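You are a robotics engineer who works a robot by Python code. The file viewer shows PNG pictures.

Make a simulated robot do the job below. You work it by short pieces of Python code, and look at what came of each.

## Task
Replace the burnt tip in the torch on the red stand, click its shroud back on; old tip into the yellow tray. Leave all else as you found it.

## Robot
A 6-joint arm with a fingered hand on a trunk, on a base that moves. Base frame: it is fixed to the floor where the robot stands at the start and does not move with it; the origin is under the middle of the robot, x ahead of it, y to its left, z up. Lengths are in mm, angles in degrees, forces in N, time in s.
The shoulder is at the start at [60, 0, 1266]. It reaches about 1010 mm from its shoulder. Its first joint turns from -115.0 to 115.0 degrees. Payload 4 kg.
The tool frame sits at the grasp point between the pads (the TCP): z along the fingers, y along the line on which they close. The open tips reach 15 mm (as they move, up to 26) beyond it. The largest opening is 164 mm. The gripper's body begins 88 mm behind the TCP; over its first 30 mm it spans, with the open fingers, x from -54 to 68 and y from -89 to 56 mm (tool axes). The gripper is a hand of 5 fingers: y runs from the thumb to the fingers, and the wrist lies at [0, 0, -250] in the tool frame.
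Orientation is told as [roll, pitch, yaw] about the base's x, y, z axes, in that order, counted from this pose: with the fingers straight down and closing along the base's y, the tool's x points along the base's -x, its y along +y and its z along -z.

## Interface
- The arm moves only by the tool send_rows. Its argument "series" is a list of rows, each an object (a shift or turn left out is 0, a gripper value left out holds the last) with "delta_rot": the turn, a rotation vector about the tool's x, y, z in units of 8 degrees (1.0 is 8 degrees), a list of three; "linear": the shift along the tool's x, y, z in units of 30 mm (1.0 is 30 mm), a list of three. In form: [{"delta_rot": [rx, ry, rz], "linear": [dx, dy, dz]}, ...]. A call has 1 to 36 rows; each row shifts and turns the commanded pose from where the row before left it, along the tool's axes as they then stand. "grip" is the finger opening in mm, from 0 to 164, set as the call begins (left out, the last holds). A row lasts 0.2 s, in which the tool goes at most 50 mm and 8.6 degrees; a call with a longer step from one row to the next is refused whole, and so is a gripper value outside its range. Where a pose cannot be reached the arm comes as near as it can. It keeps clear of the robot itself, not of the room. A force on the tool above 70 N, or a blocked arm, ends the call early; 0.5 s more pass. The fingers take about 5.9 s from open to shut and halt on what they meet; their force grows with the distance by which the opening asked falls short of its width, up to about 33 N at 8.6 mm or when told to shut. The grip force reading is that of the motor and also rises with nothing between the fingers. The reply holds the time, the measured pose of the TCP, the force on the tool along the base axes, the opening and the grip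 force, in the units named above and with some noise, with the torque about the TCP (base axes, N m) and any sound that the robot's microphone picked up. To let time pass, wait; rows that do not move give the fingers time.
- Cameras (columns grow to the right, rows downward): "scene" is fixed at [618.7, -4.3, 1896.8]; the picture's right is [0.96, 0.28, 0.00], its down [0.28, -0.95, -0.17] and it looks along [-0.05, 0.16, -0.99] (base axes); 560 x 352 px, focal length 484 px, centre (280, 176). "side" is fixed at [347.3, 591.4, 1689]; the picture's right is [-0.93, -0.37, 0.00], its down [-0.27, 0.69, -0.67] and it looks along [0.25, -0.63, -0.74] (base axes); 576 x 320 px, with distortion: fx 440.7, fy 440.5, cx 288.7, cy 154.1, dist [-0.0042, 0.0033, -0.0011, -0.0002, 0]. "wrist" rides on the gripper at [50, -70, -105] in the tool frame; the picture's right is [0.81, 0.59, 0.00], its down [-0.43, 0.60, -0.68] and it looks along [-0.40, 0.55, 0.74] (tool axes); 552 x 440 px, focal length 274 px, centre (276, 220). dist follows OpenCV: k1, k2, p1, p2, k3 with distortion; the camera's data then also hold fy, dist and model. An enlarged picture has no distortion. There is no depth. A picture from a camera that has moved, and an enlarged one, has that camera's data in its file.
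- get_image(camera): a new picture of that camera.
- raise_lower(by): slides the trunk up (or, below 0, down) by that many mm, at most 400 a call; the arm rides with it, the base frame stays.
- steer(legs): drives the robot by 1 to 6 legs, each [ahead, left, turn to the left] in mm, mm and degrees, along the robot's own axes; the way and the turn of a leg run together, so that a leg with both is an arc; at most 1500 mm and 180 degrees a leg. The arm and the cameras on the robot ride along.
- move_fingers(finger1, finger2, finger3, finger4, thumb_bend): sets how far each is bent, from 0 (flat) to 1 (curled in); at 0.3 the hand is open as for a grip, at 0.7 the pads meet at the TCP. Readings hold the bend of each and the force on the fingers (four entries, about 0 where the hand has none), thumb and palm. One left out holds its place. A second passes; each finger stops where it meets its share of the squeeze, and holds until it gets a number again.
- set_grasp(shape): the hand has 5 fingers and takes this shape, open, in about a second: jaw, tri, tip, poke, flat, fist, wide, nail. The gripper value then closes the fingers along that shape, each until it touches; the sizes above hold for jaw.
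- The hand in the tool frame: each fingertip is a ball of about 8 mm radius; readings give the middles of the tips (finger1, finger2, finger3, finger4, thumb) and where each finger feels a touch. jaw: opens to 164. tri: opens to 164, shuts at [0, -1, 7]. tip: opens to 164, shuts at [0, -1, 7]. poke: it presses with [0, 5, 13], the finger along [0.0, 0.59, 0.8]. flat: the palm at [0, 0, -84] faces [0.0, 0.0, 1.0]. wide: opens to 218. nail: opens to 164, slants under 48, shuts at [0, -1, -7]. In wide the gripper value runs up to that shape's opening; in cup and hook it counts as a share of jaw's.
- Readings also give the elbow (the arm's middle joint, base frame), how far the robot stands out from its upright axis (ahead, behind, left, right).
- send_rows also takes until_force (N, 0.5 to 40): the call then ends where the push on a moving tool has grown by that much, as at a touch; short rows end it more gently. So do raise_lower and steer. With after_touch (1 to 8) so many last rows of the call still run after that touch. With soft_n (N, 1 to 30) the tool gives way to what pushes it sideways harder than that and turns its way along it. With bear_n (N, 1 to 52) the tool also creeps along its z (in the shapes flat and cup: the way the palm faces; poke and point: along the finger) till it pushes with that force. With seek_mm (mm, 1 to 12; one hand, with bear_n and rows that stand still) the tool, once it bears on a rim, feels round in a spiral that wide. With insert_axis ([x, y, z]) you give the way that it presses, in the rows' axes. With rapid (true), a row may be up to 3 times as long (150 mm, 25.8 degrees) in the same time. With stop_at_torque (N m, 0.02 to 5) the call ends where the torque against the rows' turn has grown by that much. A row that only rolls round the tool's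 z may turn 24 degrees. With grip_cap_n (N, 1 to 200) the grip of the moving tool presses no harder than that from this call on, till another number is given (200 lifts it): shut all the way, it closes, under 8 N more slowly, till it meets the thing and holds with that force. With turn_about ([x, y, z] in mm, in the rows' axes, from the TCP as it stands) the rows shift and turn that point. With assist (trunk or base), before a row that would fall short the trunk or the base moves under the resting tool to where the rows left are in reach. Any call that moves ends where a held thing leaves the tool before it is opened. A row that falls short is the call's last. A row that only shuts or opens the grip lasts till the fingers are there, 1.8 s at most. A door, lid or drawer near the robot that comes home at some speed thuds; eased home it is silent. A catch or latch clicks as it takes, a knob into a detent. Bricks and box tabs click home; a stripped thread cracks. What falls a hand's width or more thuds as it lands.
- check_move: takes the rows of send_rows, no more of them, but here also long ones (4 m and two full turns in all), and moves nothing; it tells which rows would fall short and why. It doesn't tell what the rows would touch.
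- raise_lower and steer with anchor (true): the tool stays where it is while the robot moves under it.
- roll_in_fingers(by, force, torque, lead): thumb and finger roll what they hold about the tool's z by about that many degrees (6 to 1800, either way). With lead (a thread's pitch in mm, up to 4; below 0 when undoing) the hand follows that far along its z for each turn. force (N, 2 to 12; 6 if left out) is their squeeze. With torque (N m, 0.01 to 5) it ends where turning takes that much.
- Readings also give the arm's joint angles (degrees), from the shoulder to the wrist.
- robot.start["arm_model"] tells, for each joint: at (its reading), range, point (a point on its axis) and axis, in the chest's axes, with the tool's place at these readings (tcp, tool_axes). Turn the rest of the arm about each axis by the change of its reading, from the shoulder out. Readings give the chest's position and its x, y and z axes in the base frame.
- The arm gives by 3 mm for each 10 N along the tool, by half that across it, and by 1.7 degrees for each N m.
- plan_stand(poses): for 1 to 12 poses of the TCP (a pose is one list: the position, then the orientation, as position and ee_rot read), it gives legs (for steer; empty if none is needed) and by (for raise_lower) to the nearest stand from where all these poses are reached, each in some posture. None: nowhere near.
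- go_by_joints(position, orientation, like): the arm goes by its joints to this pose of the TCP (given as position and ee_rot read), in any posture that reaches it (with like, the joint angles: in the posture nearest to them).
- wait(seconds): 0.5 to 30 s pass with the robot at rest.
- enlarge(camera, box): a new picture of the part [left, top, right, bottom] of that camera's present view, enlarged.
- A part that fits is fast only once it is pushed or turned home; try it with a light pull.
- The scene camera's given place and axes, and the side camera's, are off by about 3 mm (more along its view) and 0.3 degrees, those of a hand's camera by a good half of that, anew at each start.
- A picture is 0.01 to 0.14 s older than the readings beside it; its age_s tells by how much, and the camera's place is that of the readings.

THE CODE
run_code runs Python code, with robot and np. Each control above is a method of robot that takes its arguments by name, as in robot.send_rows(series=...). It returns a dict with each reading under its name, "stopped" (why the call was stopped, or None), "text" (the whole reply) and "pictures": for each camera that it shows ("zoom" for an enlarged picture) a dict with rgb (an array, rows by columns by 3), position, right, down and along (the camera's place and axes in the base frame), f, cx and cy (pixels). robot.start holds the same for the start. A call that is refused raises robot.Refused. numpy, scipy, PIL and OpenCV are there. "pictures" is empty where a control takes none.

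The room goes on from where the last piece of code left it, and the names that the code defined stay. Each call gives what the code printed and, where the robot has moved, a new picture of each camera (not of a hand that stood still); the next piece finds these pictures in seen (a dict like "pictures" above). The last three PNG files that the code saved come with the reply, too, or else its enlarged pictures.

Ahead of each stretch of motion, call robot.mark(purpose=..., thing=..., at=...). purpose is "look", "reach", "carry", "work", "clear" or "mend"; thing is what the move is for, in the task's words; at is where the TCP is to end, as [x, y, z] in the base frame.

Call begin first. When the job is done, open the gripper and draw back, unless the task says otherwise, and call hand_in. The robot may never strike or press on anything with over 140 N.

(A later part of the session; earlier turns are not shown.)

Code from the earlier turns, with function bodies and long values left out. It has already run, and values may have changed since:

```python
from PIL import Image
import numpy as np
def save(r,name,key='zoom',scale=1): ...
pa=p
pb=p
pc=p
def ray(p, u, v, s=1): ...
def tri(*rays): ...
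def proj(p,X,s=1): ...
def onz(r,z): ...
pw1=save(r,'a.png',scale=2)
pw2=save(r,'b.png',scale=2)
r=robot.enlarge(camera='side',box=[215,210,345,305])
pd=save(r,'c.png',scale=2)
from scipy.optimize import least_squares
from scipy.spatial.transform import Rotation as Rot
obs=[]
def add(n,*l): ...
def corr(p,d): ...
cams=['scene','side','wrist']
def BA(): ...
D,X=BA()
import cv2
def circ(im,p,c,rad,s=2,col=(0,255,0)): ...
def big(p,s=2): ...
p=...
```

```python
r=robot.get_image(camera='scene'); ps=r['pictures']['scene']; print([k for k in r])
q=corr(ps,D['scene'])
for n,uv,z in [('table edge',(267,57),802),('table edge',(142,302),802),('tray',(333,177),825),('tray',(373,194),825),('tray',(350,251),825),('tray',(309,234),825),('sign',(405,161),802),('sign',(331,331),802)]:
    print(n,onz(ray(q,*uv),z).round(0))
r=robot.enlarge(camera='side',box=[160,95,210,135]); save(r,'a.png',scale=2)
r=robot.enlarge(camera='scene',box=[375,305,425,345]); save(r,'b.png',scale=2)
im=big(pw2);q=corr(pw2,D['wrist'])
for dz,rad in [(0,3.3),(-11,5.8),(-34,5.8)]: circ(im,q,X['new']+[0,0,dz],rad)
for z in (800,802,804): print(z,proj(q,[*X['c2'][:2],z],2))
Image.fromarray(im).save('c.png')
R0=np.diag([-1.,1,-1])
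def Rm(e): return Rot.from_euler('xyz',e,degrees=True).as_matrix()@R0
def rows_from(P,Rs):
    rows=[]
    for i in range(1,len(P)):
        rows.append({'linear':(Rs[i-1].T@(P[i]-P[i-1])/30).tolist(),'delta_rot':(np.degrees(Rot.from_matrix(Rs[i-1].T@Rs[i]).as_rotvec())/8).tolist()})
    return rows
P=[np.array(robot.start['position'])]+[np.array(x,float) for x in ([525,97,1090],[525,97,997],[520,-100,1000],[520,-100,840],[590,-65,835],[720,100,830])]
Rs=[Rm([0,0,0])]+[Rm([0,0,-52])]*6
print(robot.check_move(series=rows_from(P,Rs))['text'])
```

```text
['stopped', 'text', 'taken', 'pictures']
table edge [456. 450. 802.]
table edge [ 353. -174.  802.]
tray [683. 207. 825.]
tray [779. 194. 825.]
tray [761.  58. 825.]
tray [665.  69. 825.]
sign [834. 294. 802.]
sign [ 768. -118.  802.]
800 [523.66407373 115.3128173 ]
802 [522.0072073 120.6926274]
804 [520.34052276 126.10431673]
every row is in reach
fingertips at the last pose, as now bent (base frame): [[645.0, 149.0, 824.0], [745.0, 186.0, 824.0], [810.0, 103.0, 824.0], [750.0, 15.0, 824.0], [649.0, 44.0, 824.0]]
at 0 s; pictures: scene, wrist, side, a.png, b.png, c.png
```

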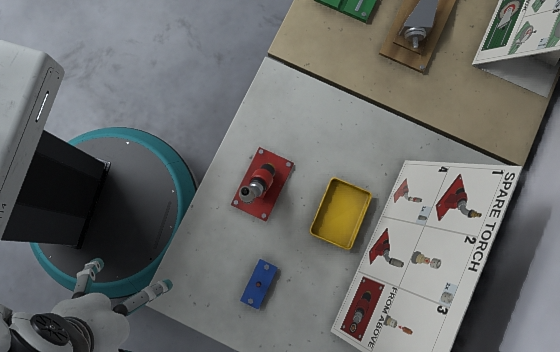

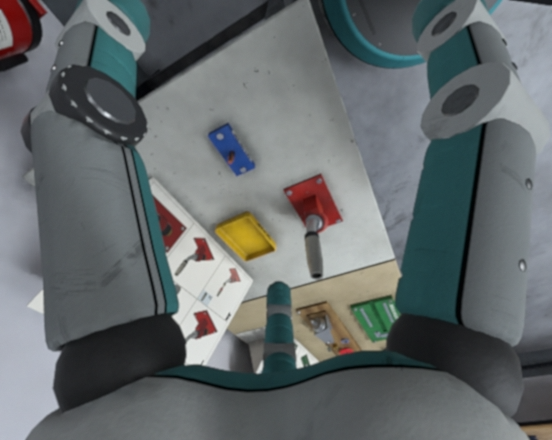

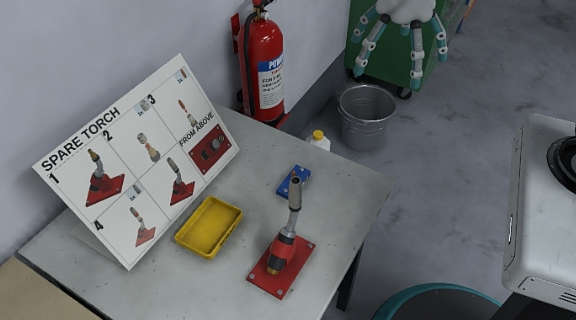

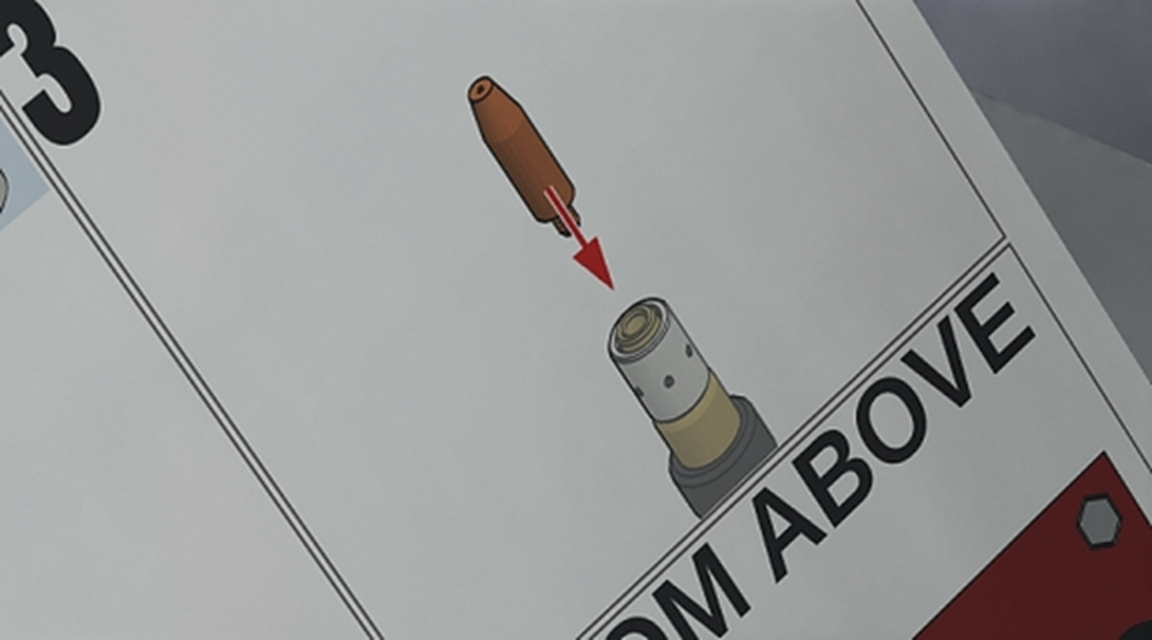

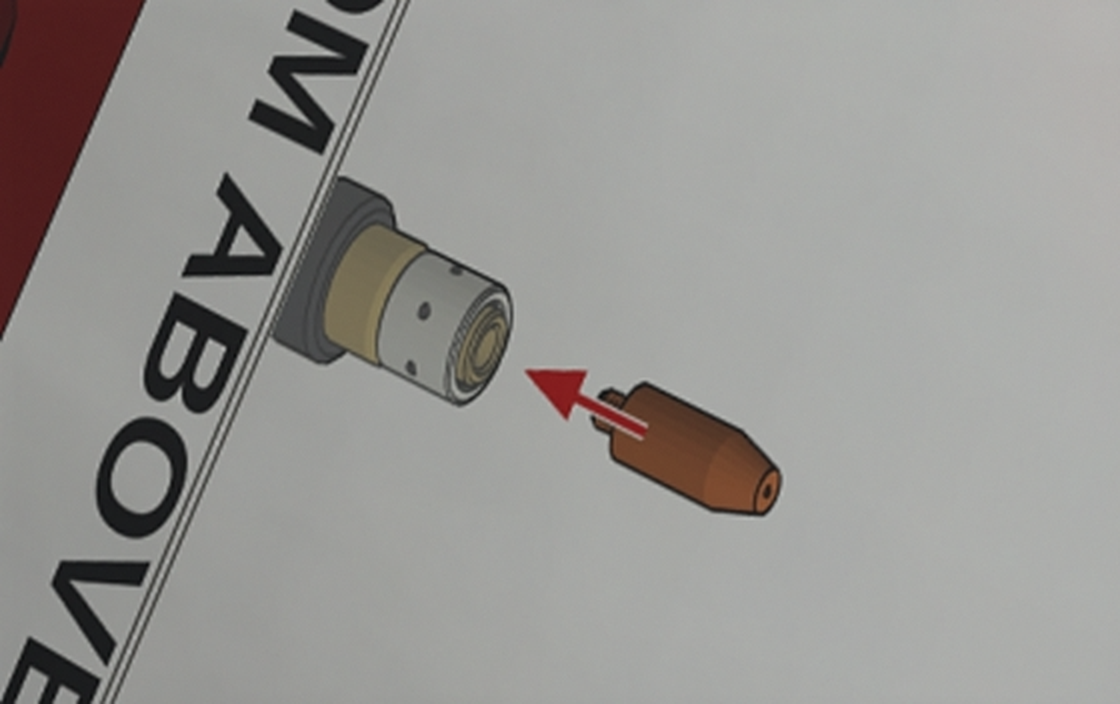

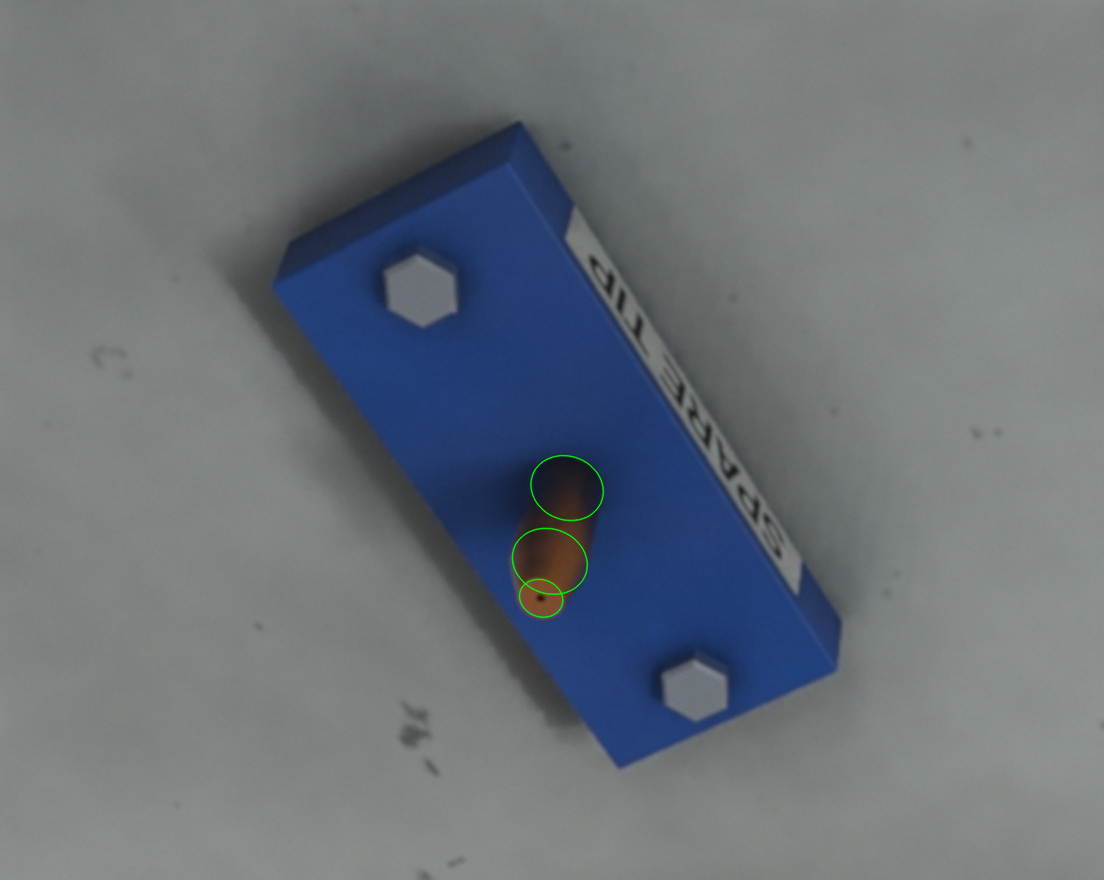

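```python
from scipy.spatial.transform import Slerp
last=robot.start
cP=np.array([416.6,-155.5,1184.2]); cR=Rm([0,0,0])
YAW=-52; RG=Rm([0,0,YAW])
def show(r,full=False):
    global last; last=r
    skip=('elbow','trunk travel','robot x','stands out','chest axes','joint angles','shape')
    print('\n'.join(l for l in r['text'].split('\n') if full or not l.startswith(skip)));print('stopped:',r['stopped']);print('--')
def path(pts,blend=40):
    pts=[np.array(p,float) for p in pts];out=[pts[0]]
    for i in range(1,len(pts)-1):
        a,b,c=pts[i-1:i+2];la=np.linalg.norm(b-a);lc=np.linalg.norm(c-b)
        p0=b+(a-b)/la*min(blend,la/2);p2=b+(c-b)/lc*min(blend,lc/2)
        out+=[(1-t)**2*p0+2*t*(1-t)*b+t*t*p2 for t in np.linspace(0,1,12)]
    out.append(pts[-1]);return np.array(out)
def plan(pts,R=None,step=30,n=None,blend=40,ease=True):
    R=cR if R is None else R
    pp=path([cP]+list(pts),blend);s=np.r_[0,np.cumsum(np.linalg.norm(np.diff(pp,axis=0),axis=1))]
    ang=np.degrees(Rot.from_matrix(cR.T@R).magnitude())
    if n is None:n=max(1,int(np.ceil(max(s[-1]/step,ang/5.5))))
    t=np.linspace(0,1,n+1);u=0.35*t+0.65*(3*t*t-2*t**3) if ease else t
    P=np.array([np.interp(u*s[-1],s,pp[:,k]) for k in range(3)]).T
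    Rs=Slerp([0,1],Rot.from_matrix([cR,R]))(np.clip(u,0,1)).as_matrix()
    return rows_from(P,Rs),P[-1],R
def go(pts,R=None,step=30,n=None,blend=40,ease=True,still=0,**kw):
    global cP,cR
    rows,P,R=plan(pts,R,step,n,blend,ease)
    r=robot.send_rows(series=rows+[{'linear':[0,0,0]}]*still,**kw);show(r)
    if r['stopped'] or 'bear_n' in kw or 'soft_n' in kw: cP=np.array(r['position'],float);cR=R
    else: cP,cR=P,R
    return r
def hold(n=1,**kw):
    r=robot.send_rows(series=[{'linear':[0,0,0]}]*n,**kw);show(r);return r
def zoom(cam,Xw,half,name=None,pic=None):
    p=pic or robot.get_image(camera=cam)['pictures'][cam]
    u,v=proj(p,Xw);h,w=p['rgb'].shape[:2];hv=half*h/w
    u=np.clip(u,half,w-half);v=np.clip(v,hv,h-hv)
    r=robot.enlarge(camera=cam,box=[int(round(u-half)),int(round(v-hv)),int(round(u+half)),int(round(v+hv))])
    return save(r,name,scale=2) if name else r['pictures']['zoom']
robot.mark(purpose='reach',thing='shroud',at=[525,97,997])
r=go([[525.2,96.8,1130],[525.2,96.8,1070]],R=RG,n=14,grip=60)
print(r['pictures'].keys())
pw3=zoom('wrist',X['shroud']-[0,0,20],70,'a.png')
ps3=zoom('side',X['shroud']+[0,0,10],70,'b.png')
```

```text
clock: 3.9
position: [524.1, 98.3, 1069.8]
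ee_rot: [-0.2, -0.2, -51.8]
contact_force: [-0.7, 0.2, 0.1]
wrist_torque: [-0.02, 0.01, -0.03]
gripper_width: 60.1
grip_force: 0.1
bend: [0.55, 0.56, 0.56, 0.55, 0.55]
finger forces: [0.0, 0.1, 0.1, 0.0, 0.1, 0.1]
fingertips: [[36.2, -11.2, 6.5], [21.8, 29.3, 5.8], [-21.7, 30.0, 4.9], [-36.0, -12.3, 6.9], [0.2, -38.5, 6.1]]
joints allow a turn about the tool's z of: [200.0, -140.0]
chest position: [1.9, 1.1, 1266.1]
stopped: None
--
dict_keys([])
at 4 s; pictures: scene, wrist, side, a.png, b.png
```

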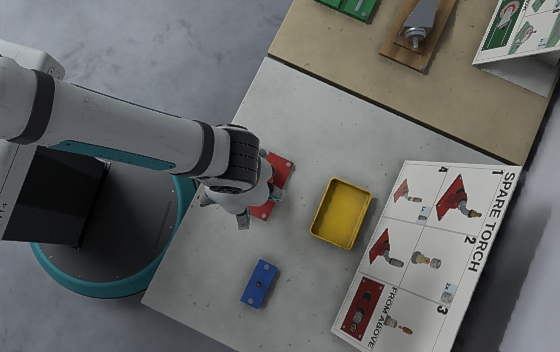

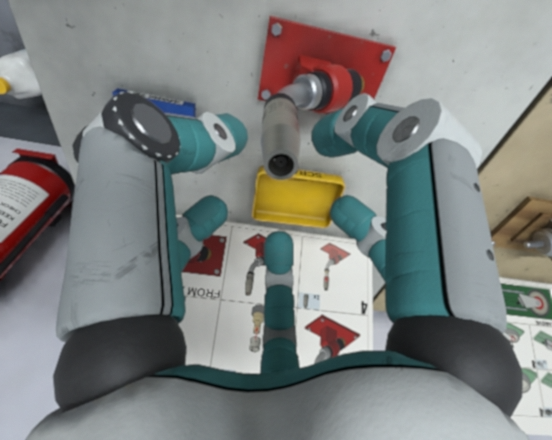

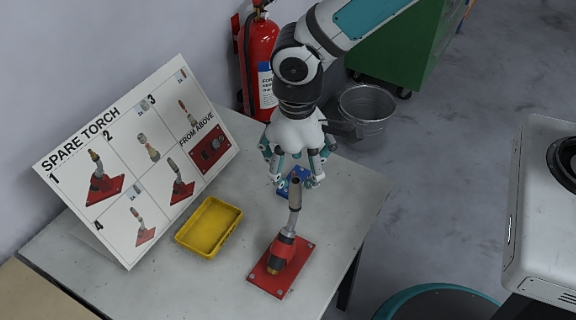

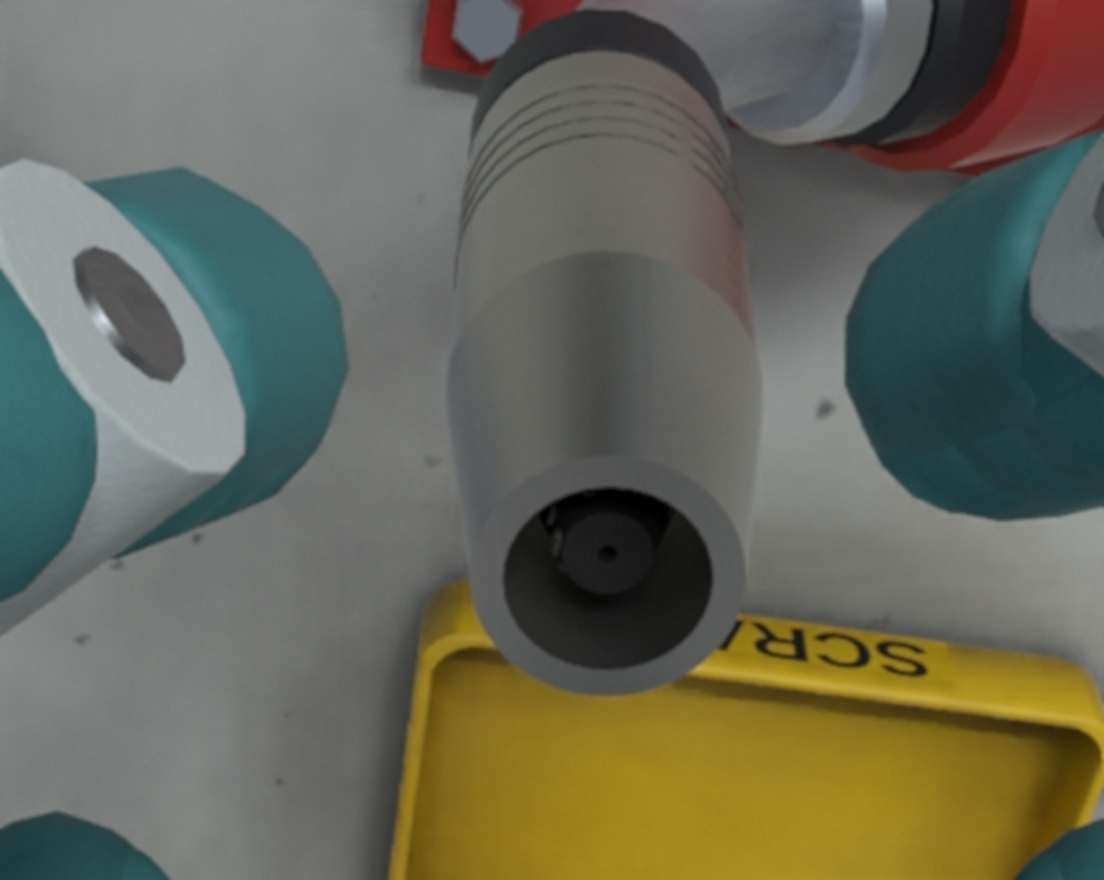

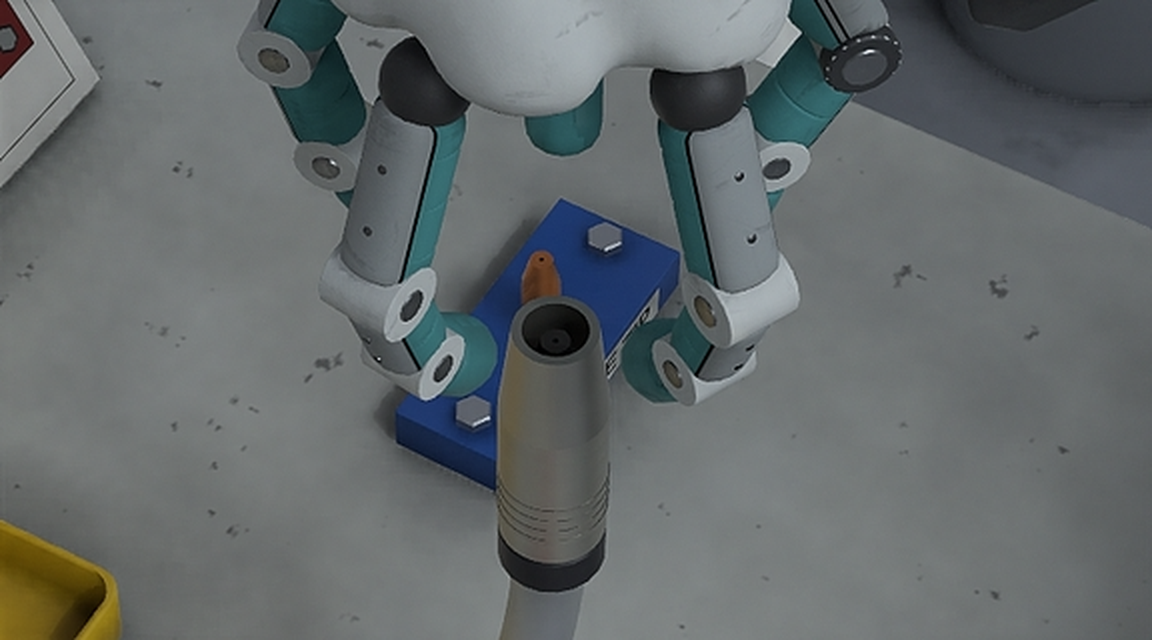

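```python
def wpose(n=8):
    L=[robot.get_image(camera='wrist')['pictures']['wrist'] for _ in range(n)]
    m={k:np.mean([p[k] for p in L],axis=0) for k in ('position','right','down','along')}
    return m,L
m,L=wpose(8)
for p in L: print(p['position'],p['along'])
print(pw3['position'])
print('tcp',m['position']-RG@[50,-70,-105])
pw3.update(m)
print(onz(ray(corr(pw3,D['wrist']),608,574,2),1033.7), onz(ray(pw3,608,574,2),1033.7))
add('shroud',('wrist',pw3,608,573));add('old',('wrist',pw3,608,553));add('r4',('wrist',pw3,487,28))
D,X=BA()
# fingertip projections
q=pw3;im=big(q);tcp=m['position']-RG@[50,-70,-105]
for t in last['fingertips']:
    W=tcp+RG@t;u=proj(q,W,2);cv2.circle(im,(int(u[0]),int(u[1])),int(2*8*q['f']/((W-q['position'])@q['along'])),(255,0,0),1)
for dz,rad in [(0,10.3),(-28,13.5),(-75,13.5)]: circ(im,corr(q,D['wrist']),X['shroud']+[0,0,dz],rad)
Image.fromarray(im).save('a.png')
```

```text
[ 441.3   95.2 1173.6] [ 0.676   0.0241 -0.7364]
[ 441.3   95.2 1173.6] [ 0.676   0.0241 -0.7364]
[ 441.3   95.2 1173.6] [ 0.676   0.0241 -0.7364]
[ 441.3   95.2 1173.6] [ 0.676   0.0241 -0.7364]
[ 441.3   95.2 1173.6] [ 0.676   0.0241 -0.7364]
[ 441.3   95.2 1173.6] [ 0.676   0.0241 -0.7364]
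[ 441.3   95.2 1173.6] [ 0.676   0.0241 -0.7364]
[ 441.3   95.2 1173.6] [ 0.676   0.0241 -0.7364]
[ 441.3   95.2 1173.6]
tcp [ 527.24382652   98.89576559 1068.6       ]
[ 525.65436471   99.91879261 1033.7       ] [ 525.5011174   101.07582317 1033.7       ]
cost 8.78446521085105
scene [ 1.72 -2.95 -1.72  0.25  0.24  0.26]
side [ 1.56  1.24 -1.47 -0.36 -0.04 -0.05]
wrist [-2.08  0.2   1.01 -0.01 -0.13  0.04]
shroud [ 527.8   98.7 1031.1] [0.7 0.7 1.7]
old [ 527.9   98.8 1027.5] [0.7 0.7 1.7]
new [593.3 -64.  846.5] [0.6 0.7 2.4]
b1 [ 586.9 -103.6  816.7] [0.7 0.7 2.6]
b2 [599.6 -24.3 816.3] [0.6 0.7 2.5]
c1 [ 606.9 -116.6  811.8] [0.7 0.7 2.7]
c2 [ 563.6 -109.6  812. ] [0.7 0.7 2.6]
c3 [622.7 -18.  811.5] [0.6 0.7 2.5]
r1 [512.6 223.3 807.6] [0.9 1.1 2.4]
r2 [582.  212.3 808. ] [0.9 1.  2.5]
r3 [491.7  94.4 808.1] [0.9 0.8 2.3]
r4 [561.3  83.1 808.8] [0.7 0.7 2.5]
at 4 s; pictures: a.png
```

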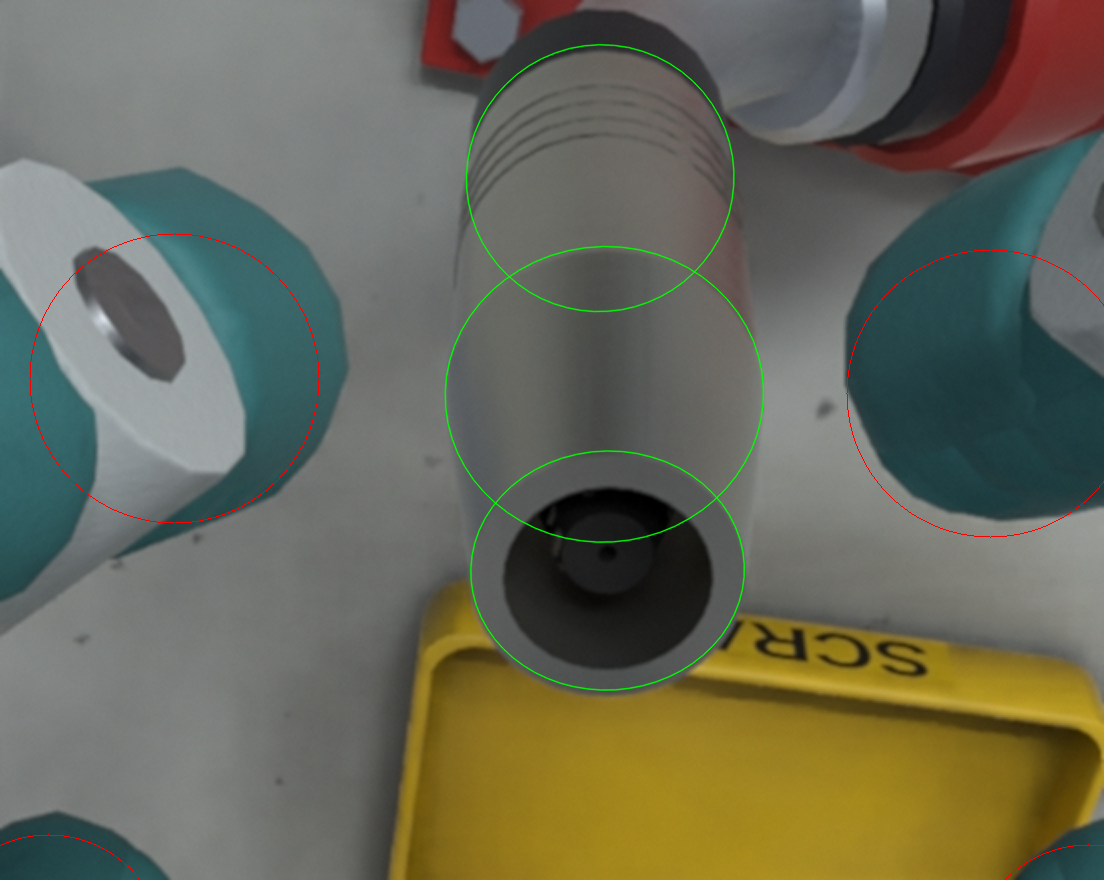

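```python
T=np.array([526.1,97.8])
robot.mark(purpose='reach',thing='shroud',at=[*T,996])
r=go([[*T,996]],n=6,grip=42)
r=hold(3,grip=17)
pw4=zoom('wrist',[*T,995],90,'a.png')
ps4=zoom('side',[*T,985],50,'b.png')
```

```text
clock: 5.7
position: [525.3, 97.8, 997.0]
ee_rot: [-0.2, -0.1, -51.8]
contact_force: [0.0, -0.9, 0.0]
wrist_torque: [0.03, -0.03, 0.0]
gripper_width: 41.6
grip_force: 0.1
bend: [0.6, 0.6, 0.6, 0.6, 0.6]
finger forces: [0.0, 0.1, 0.0, 0.0, 0.0, 0.0]
fingertips: [[28.5, -9.2, 7.0], [17.3, 23.1, 7.0], [-16.7, 22.9, 7.6], [-27.7, -8.0, 5.5], [0.1, -28.8, 5.7]]
joints allow a turn about the tool's z of: [200.0, -140.0]
chest position: [2.0, 1.1, 1266.1]
stopped: None
--
clock: 7.1
position: [526.2, 98.9, 994.8]
ee_rot: [-0.2, 0.0, -51.9]
contact_force: [-0.8, 0.9, 0.1]
mean force: [-0.12, 0.83, -0.01]
wrist_torque: [0.06, 0.0, -0.01]
gripper_width: 24.1
grip_force: 19.1
bend: [0.65, 0.65, 0.66, 0.66, 0.64]
finger forces: [16.3, 16.8, 16.8, 14.6, 16.0, 0.0]
fingertips: [[17.1, -5.9, 6.1], [10.3, 15.4, 5.3], [-10.9, 15.2, 5.5], [-16.3, -5.5, 4.4], [-0.3, -18.2, 5.6]]
touch: [[13.4, -3.9, 5.9], [8.0, 11.1, 5.9], [-7.7, 10.7, 5.5], [-11.5, -4.4, 4.3], [-0.1, -13.0, 4.5]]
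joints allow a turn about the tool's z of: [200.0, -140.0]
chest position: [2.2, 1.4, 1266.0]
stopped: None
--
at 7 s; pictures: scene, wrist, side, a.png, b.png
```

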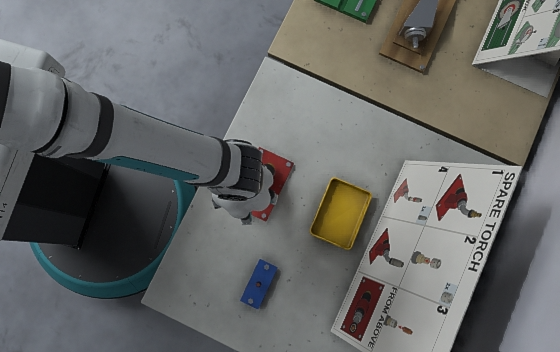

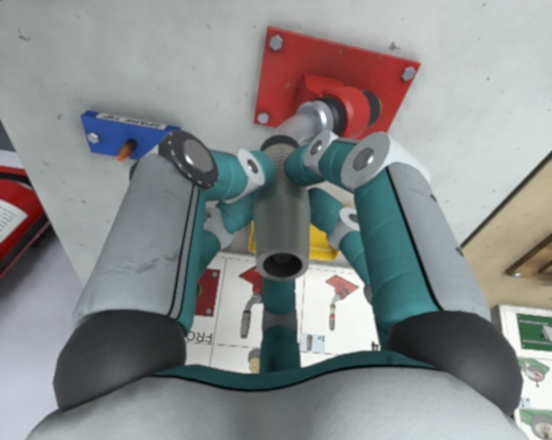

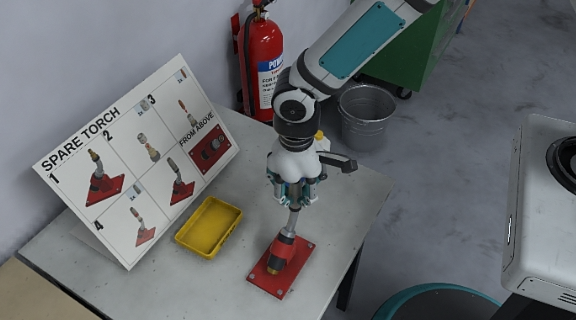

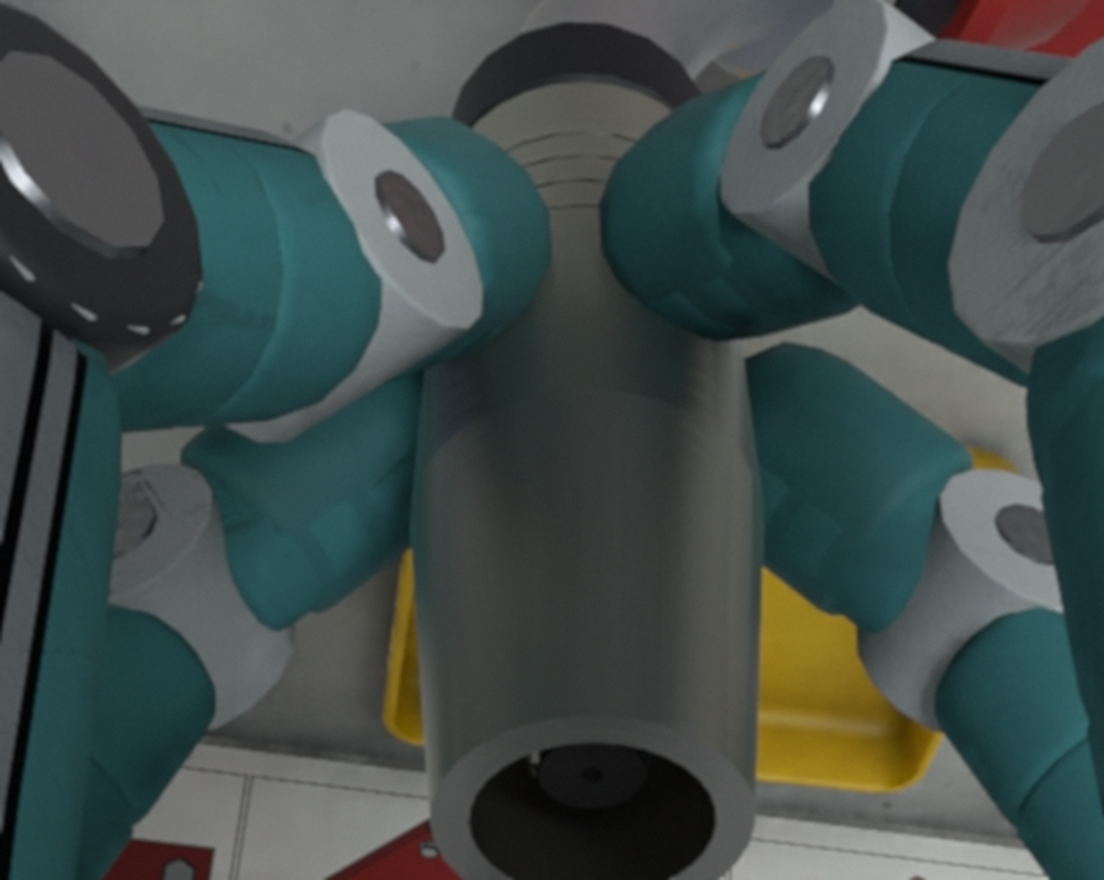

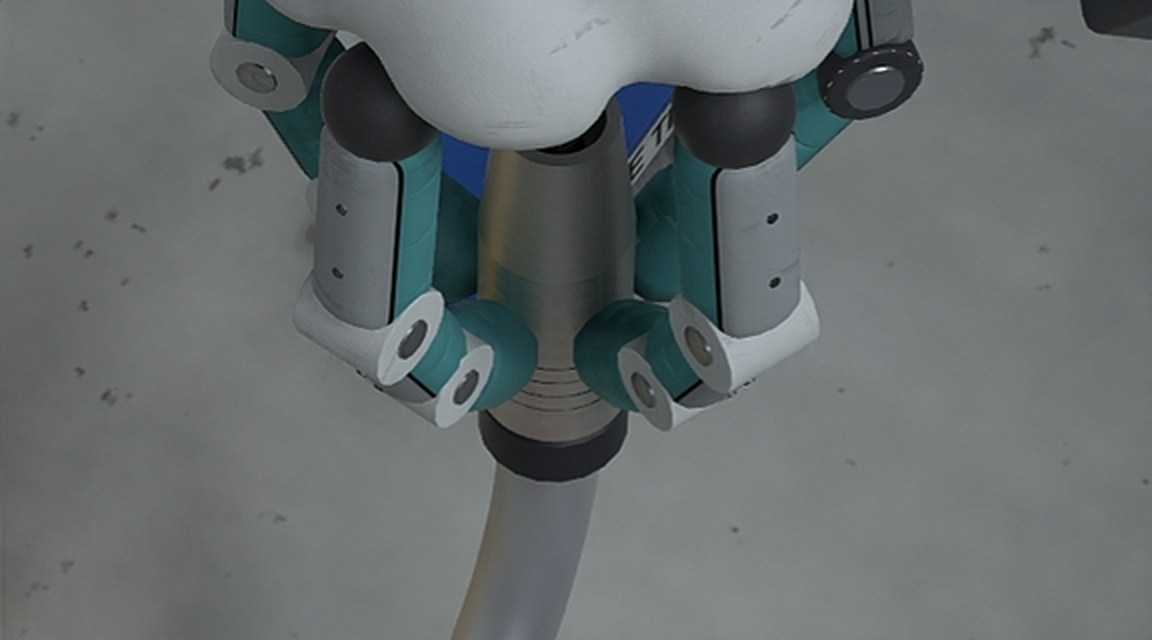

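```python
robot.mark(purpose='work',thing='shroud',at=[*T,1022])
r=go([[*T,1022]],n=8,ease=False,until_force=38)
pw5=zoom('wrist',[*T,1010],90,'a.png')
ps5=zoom('side',[*T,985],50,'b.png')
```

```text
clock: 9.2
position: [527.1, 97.8, 1023.0]
ee_rot: [-0.2, -0.1, -51.9]
contact_force: [-0.6, -0.2, -1.7]
wrist_torque: [0.01, -0.02, 0.0]
gripper_width: 24.8
grip_force: 29.2
bend: [0.66, 0.65, 0.66, 0.67, 0.64]
finger forces: [24.2, 26.1, 25.6, 22.5, 24.5, 0.1]
fingertips: [[16.9, -6.0, 5.3], [10.3, 15.4, 5.3], [-9.9, 15.6, 5.9], [-16.8, -5.2, 5.1], [0.1, -16.7, 5.2]]
touch: [[13.1, -4.5, 5.1], [8.4, 12.3, 6.0], [-8.0, 11.3, 5.8], [-11.4, -3.1, 4.4], [0.0, -11.9, 4.7]]
joints allow a turn about the tool's z of: [200.0, -140.0]
chest position: [2.0, 1.2, 1266.1]
heard: pop
stopped: None
--
at 9 s; pictures: scene, wrist, side, a.png, b.png
```

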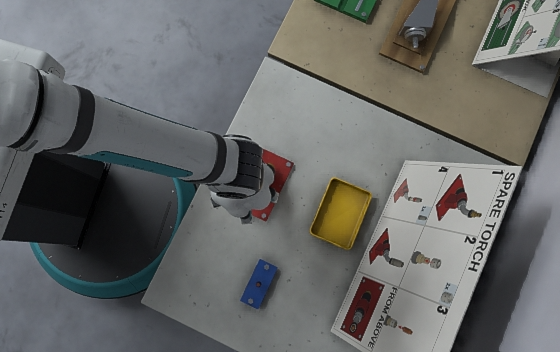

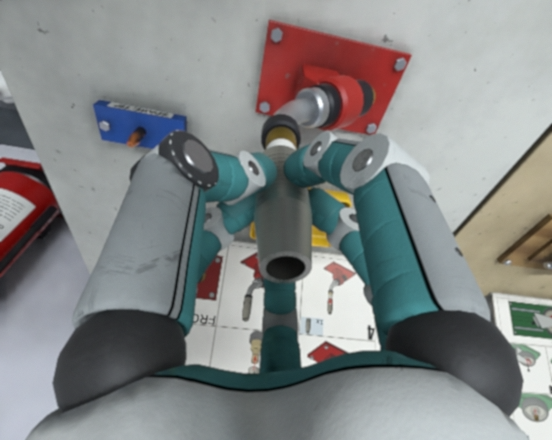

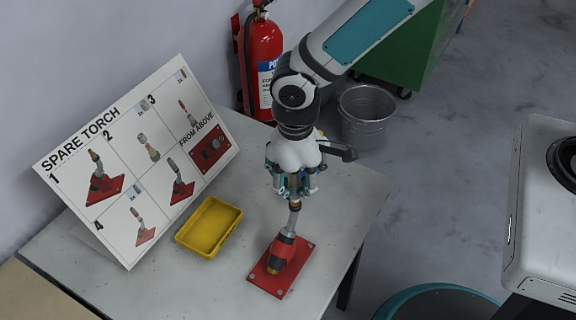

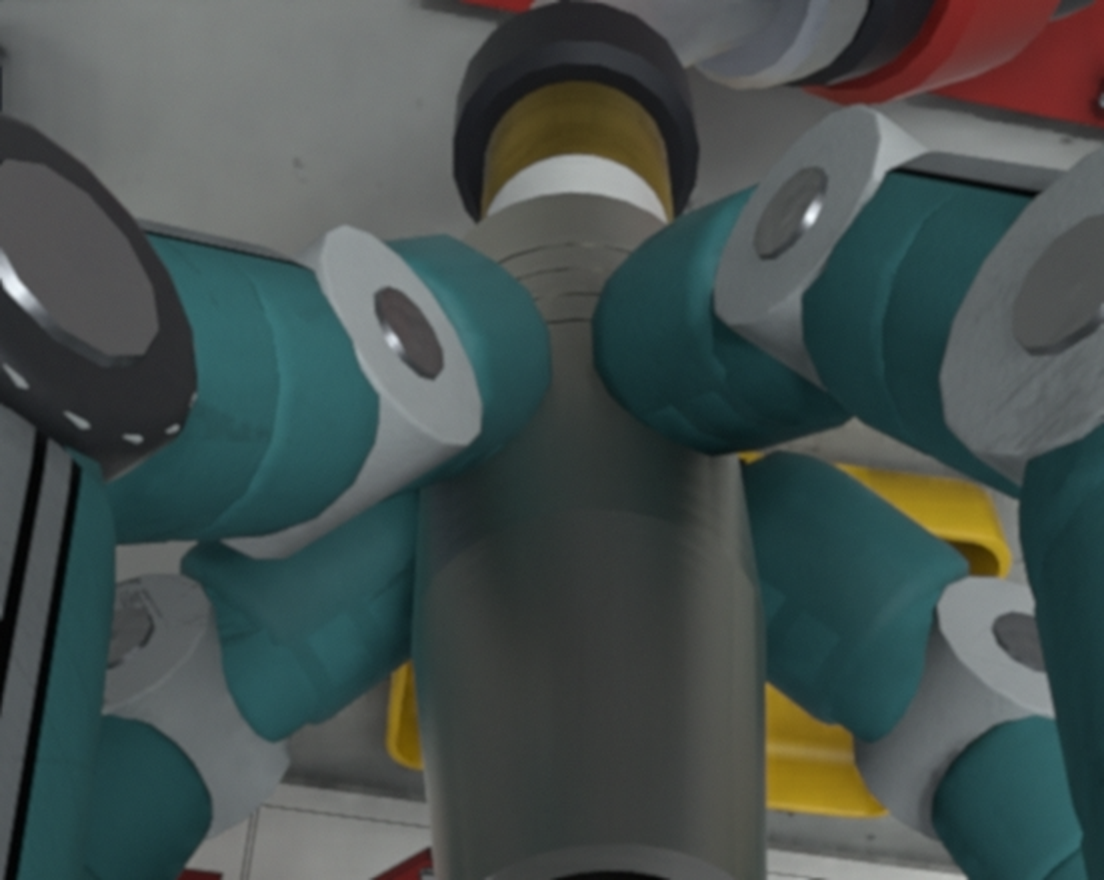

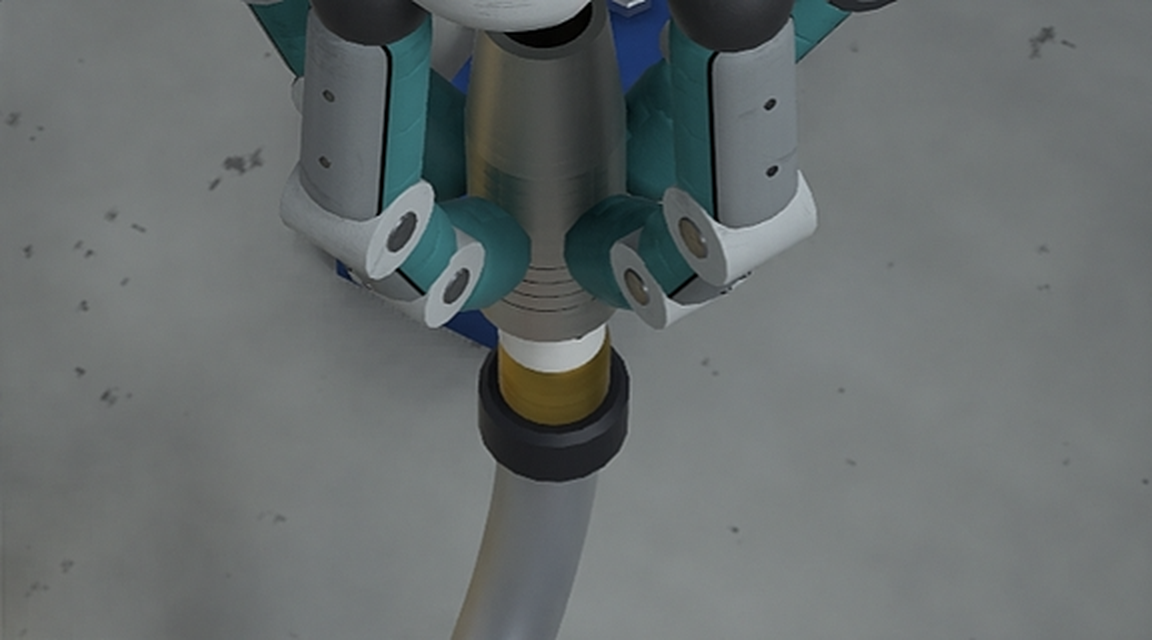

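```python
S=np.array([472.,-75.])
robot.mark(purpose='carry',thing='shroud',at=[*S,839])
r=go([[T[0]-0.8,T[1],1060],[T[0]-0.8,T[1],1115],[*S,1100],[*S,852]],n=22,blend=45)
pw6=zoom('wrist',[*S,845],110,'a.png')
ps6=zoom('side',[*S,835],48,'b.png')
ps7=zoom('side',[*T,1000],48,'c.png')
```

```text
clock: 14.2
position: [473.0, -77.5, 851.8]
ee_rot: [-0.2, -0.1, -51.9]
contact_force: [0.3, 0.6, -1.6]
wrist_torque: [0.0, 0.03, 0.01]
gripper_width: 24.2
grip_force: 28.8
bend: [0.66, 0.65, 0.66, 0.66, 0.64]
finger forces: [26.1, 28.3, 27.7, 23.4, 24.9, 0.1]
fingertips: [[16.3, -4.7, 4.8], [10.3, 15.4, 5.3], [-11.3, 15.2, 6.3], [-18.4, -4.3, 5.0], [0.1, -16.7, 5.2]]
touch: [[12.2, -2.9, 5.1], [8.1, 11.6, 5.6], [-7.4, 11.0, 6.1], [-11.4, -3.1, 5.2], [0.2, -11.9, 4.7]]
joints allow a turn about the tool's z of: [220.0, -120.0]
chest position: [1.9, 2.0, 1266.7]
stopped: None
--
at 14 s; pictures: scene, wrist, side, a.png, b.png, c.png
```

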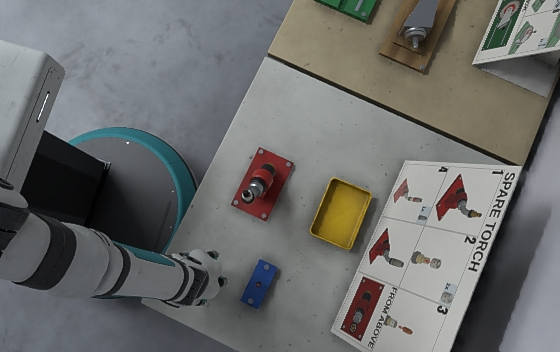

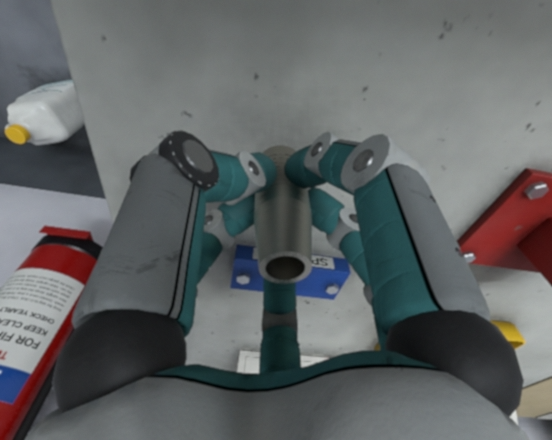

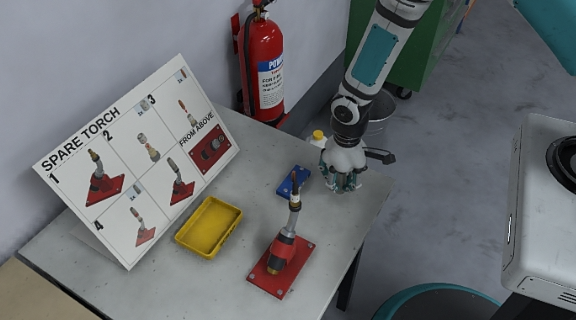

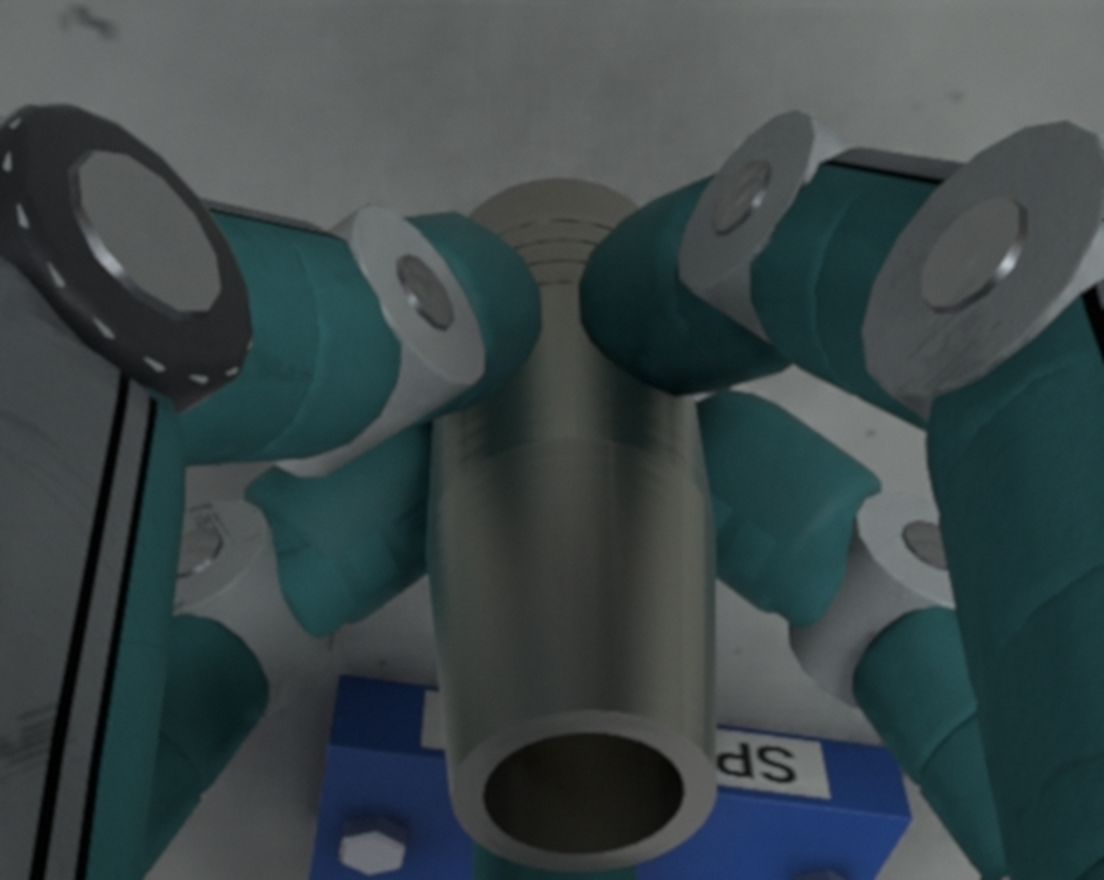

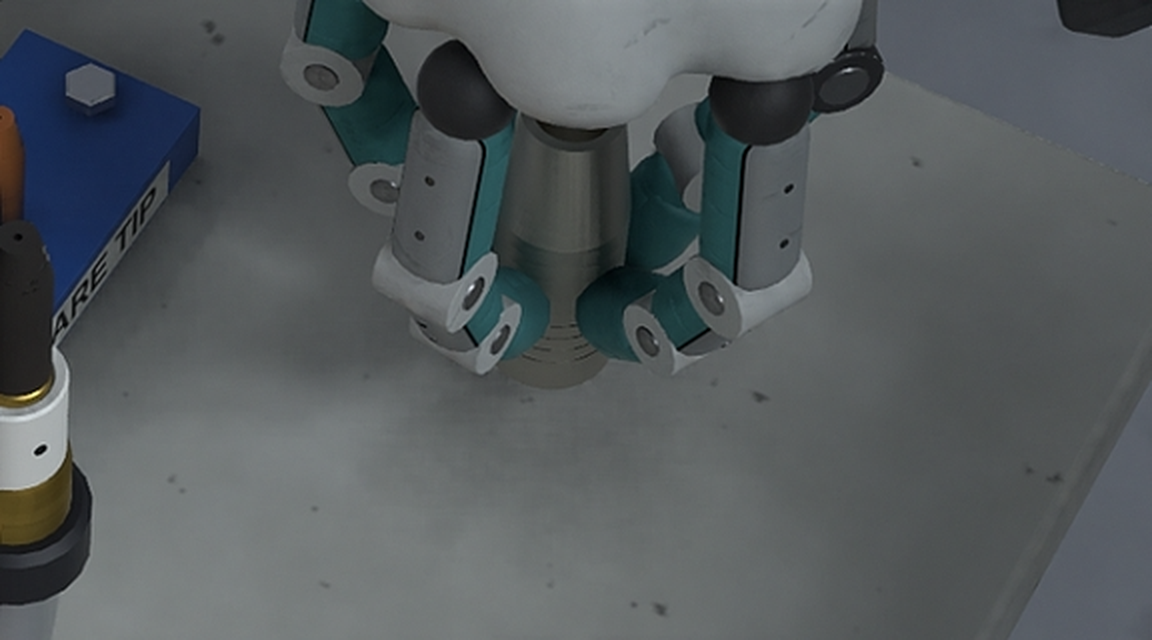

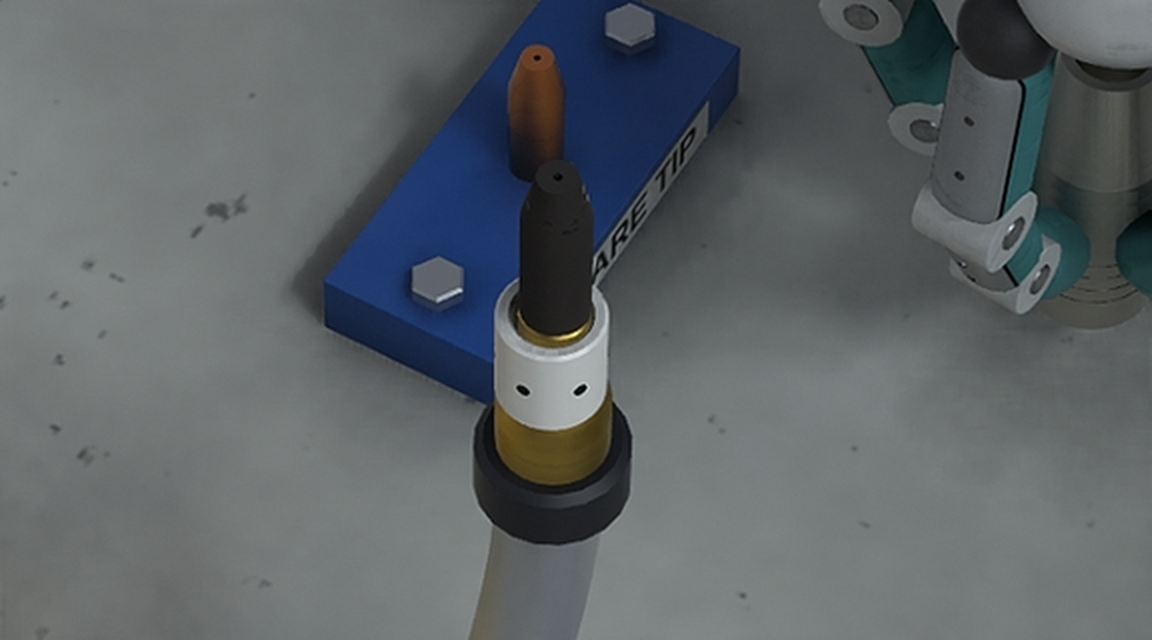

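```python
r=go([[*S,830]],n=11,ease=False,until_force=2.5)
```

```text
clock: 16.9
position: [472.1, -76.1, 834.3]
ee_rot: [-0.2, -0.1, -51.9]
contact_force: [0.3, -0.3, 0.0]
wrist_torque: [-0.02, 0.01, 0.0]
gripper_width: 24.0
grip_force: 28.0
bend: [0.66, 0.65, 0.66, 0.66, 0.64]
finger forces: [26.0, 27.8, 27.3, 23.4, 23.5, 0.1]
fingertips: [[16.3, -4.7, 4.8], [9.7, 14.3, 6.1], [-11.3, 15.2, 6.3], [-17.4, -4.8, 4.4], [0.1, -16.7, 5.2]]
touch: [[13.2, -3.0, 6.1], [8.2, 11.4, 5.8], [-7.8, 11.3, 6.1], [-12.1, -2.8, 4.4], [0.5, -12.5, 5.0]]
joints allow a turn about the tool's z of: [220.0, -120.0]
chest position: [1.9, 2.1, 1266.6]
stopped in row 11: the force on the tool changed by as much as was asked; the commanded pose now lies on the row's line, as far along as the tool got
stopped: stopped in row 11: the force on the tool changed by as much as was asked; the commanded pose now lies on the row's line, as far along as the tool got
--
at 17 s; pictures: scene, wrist, side
```

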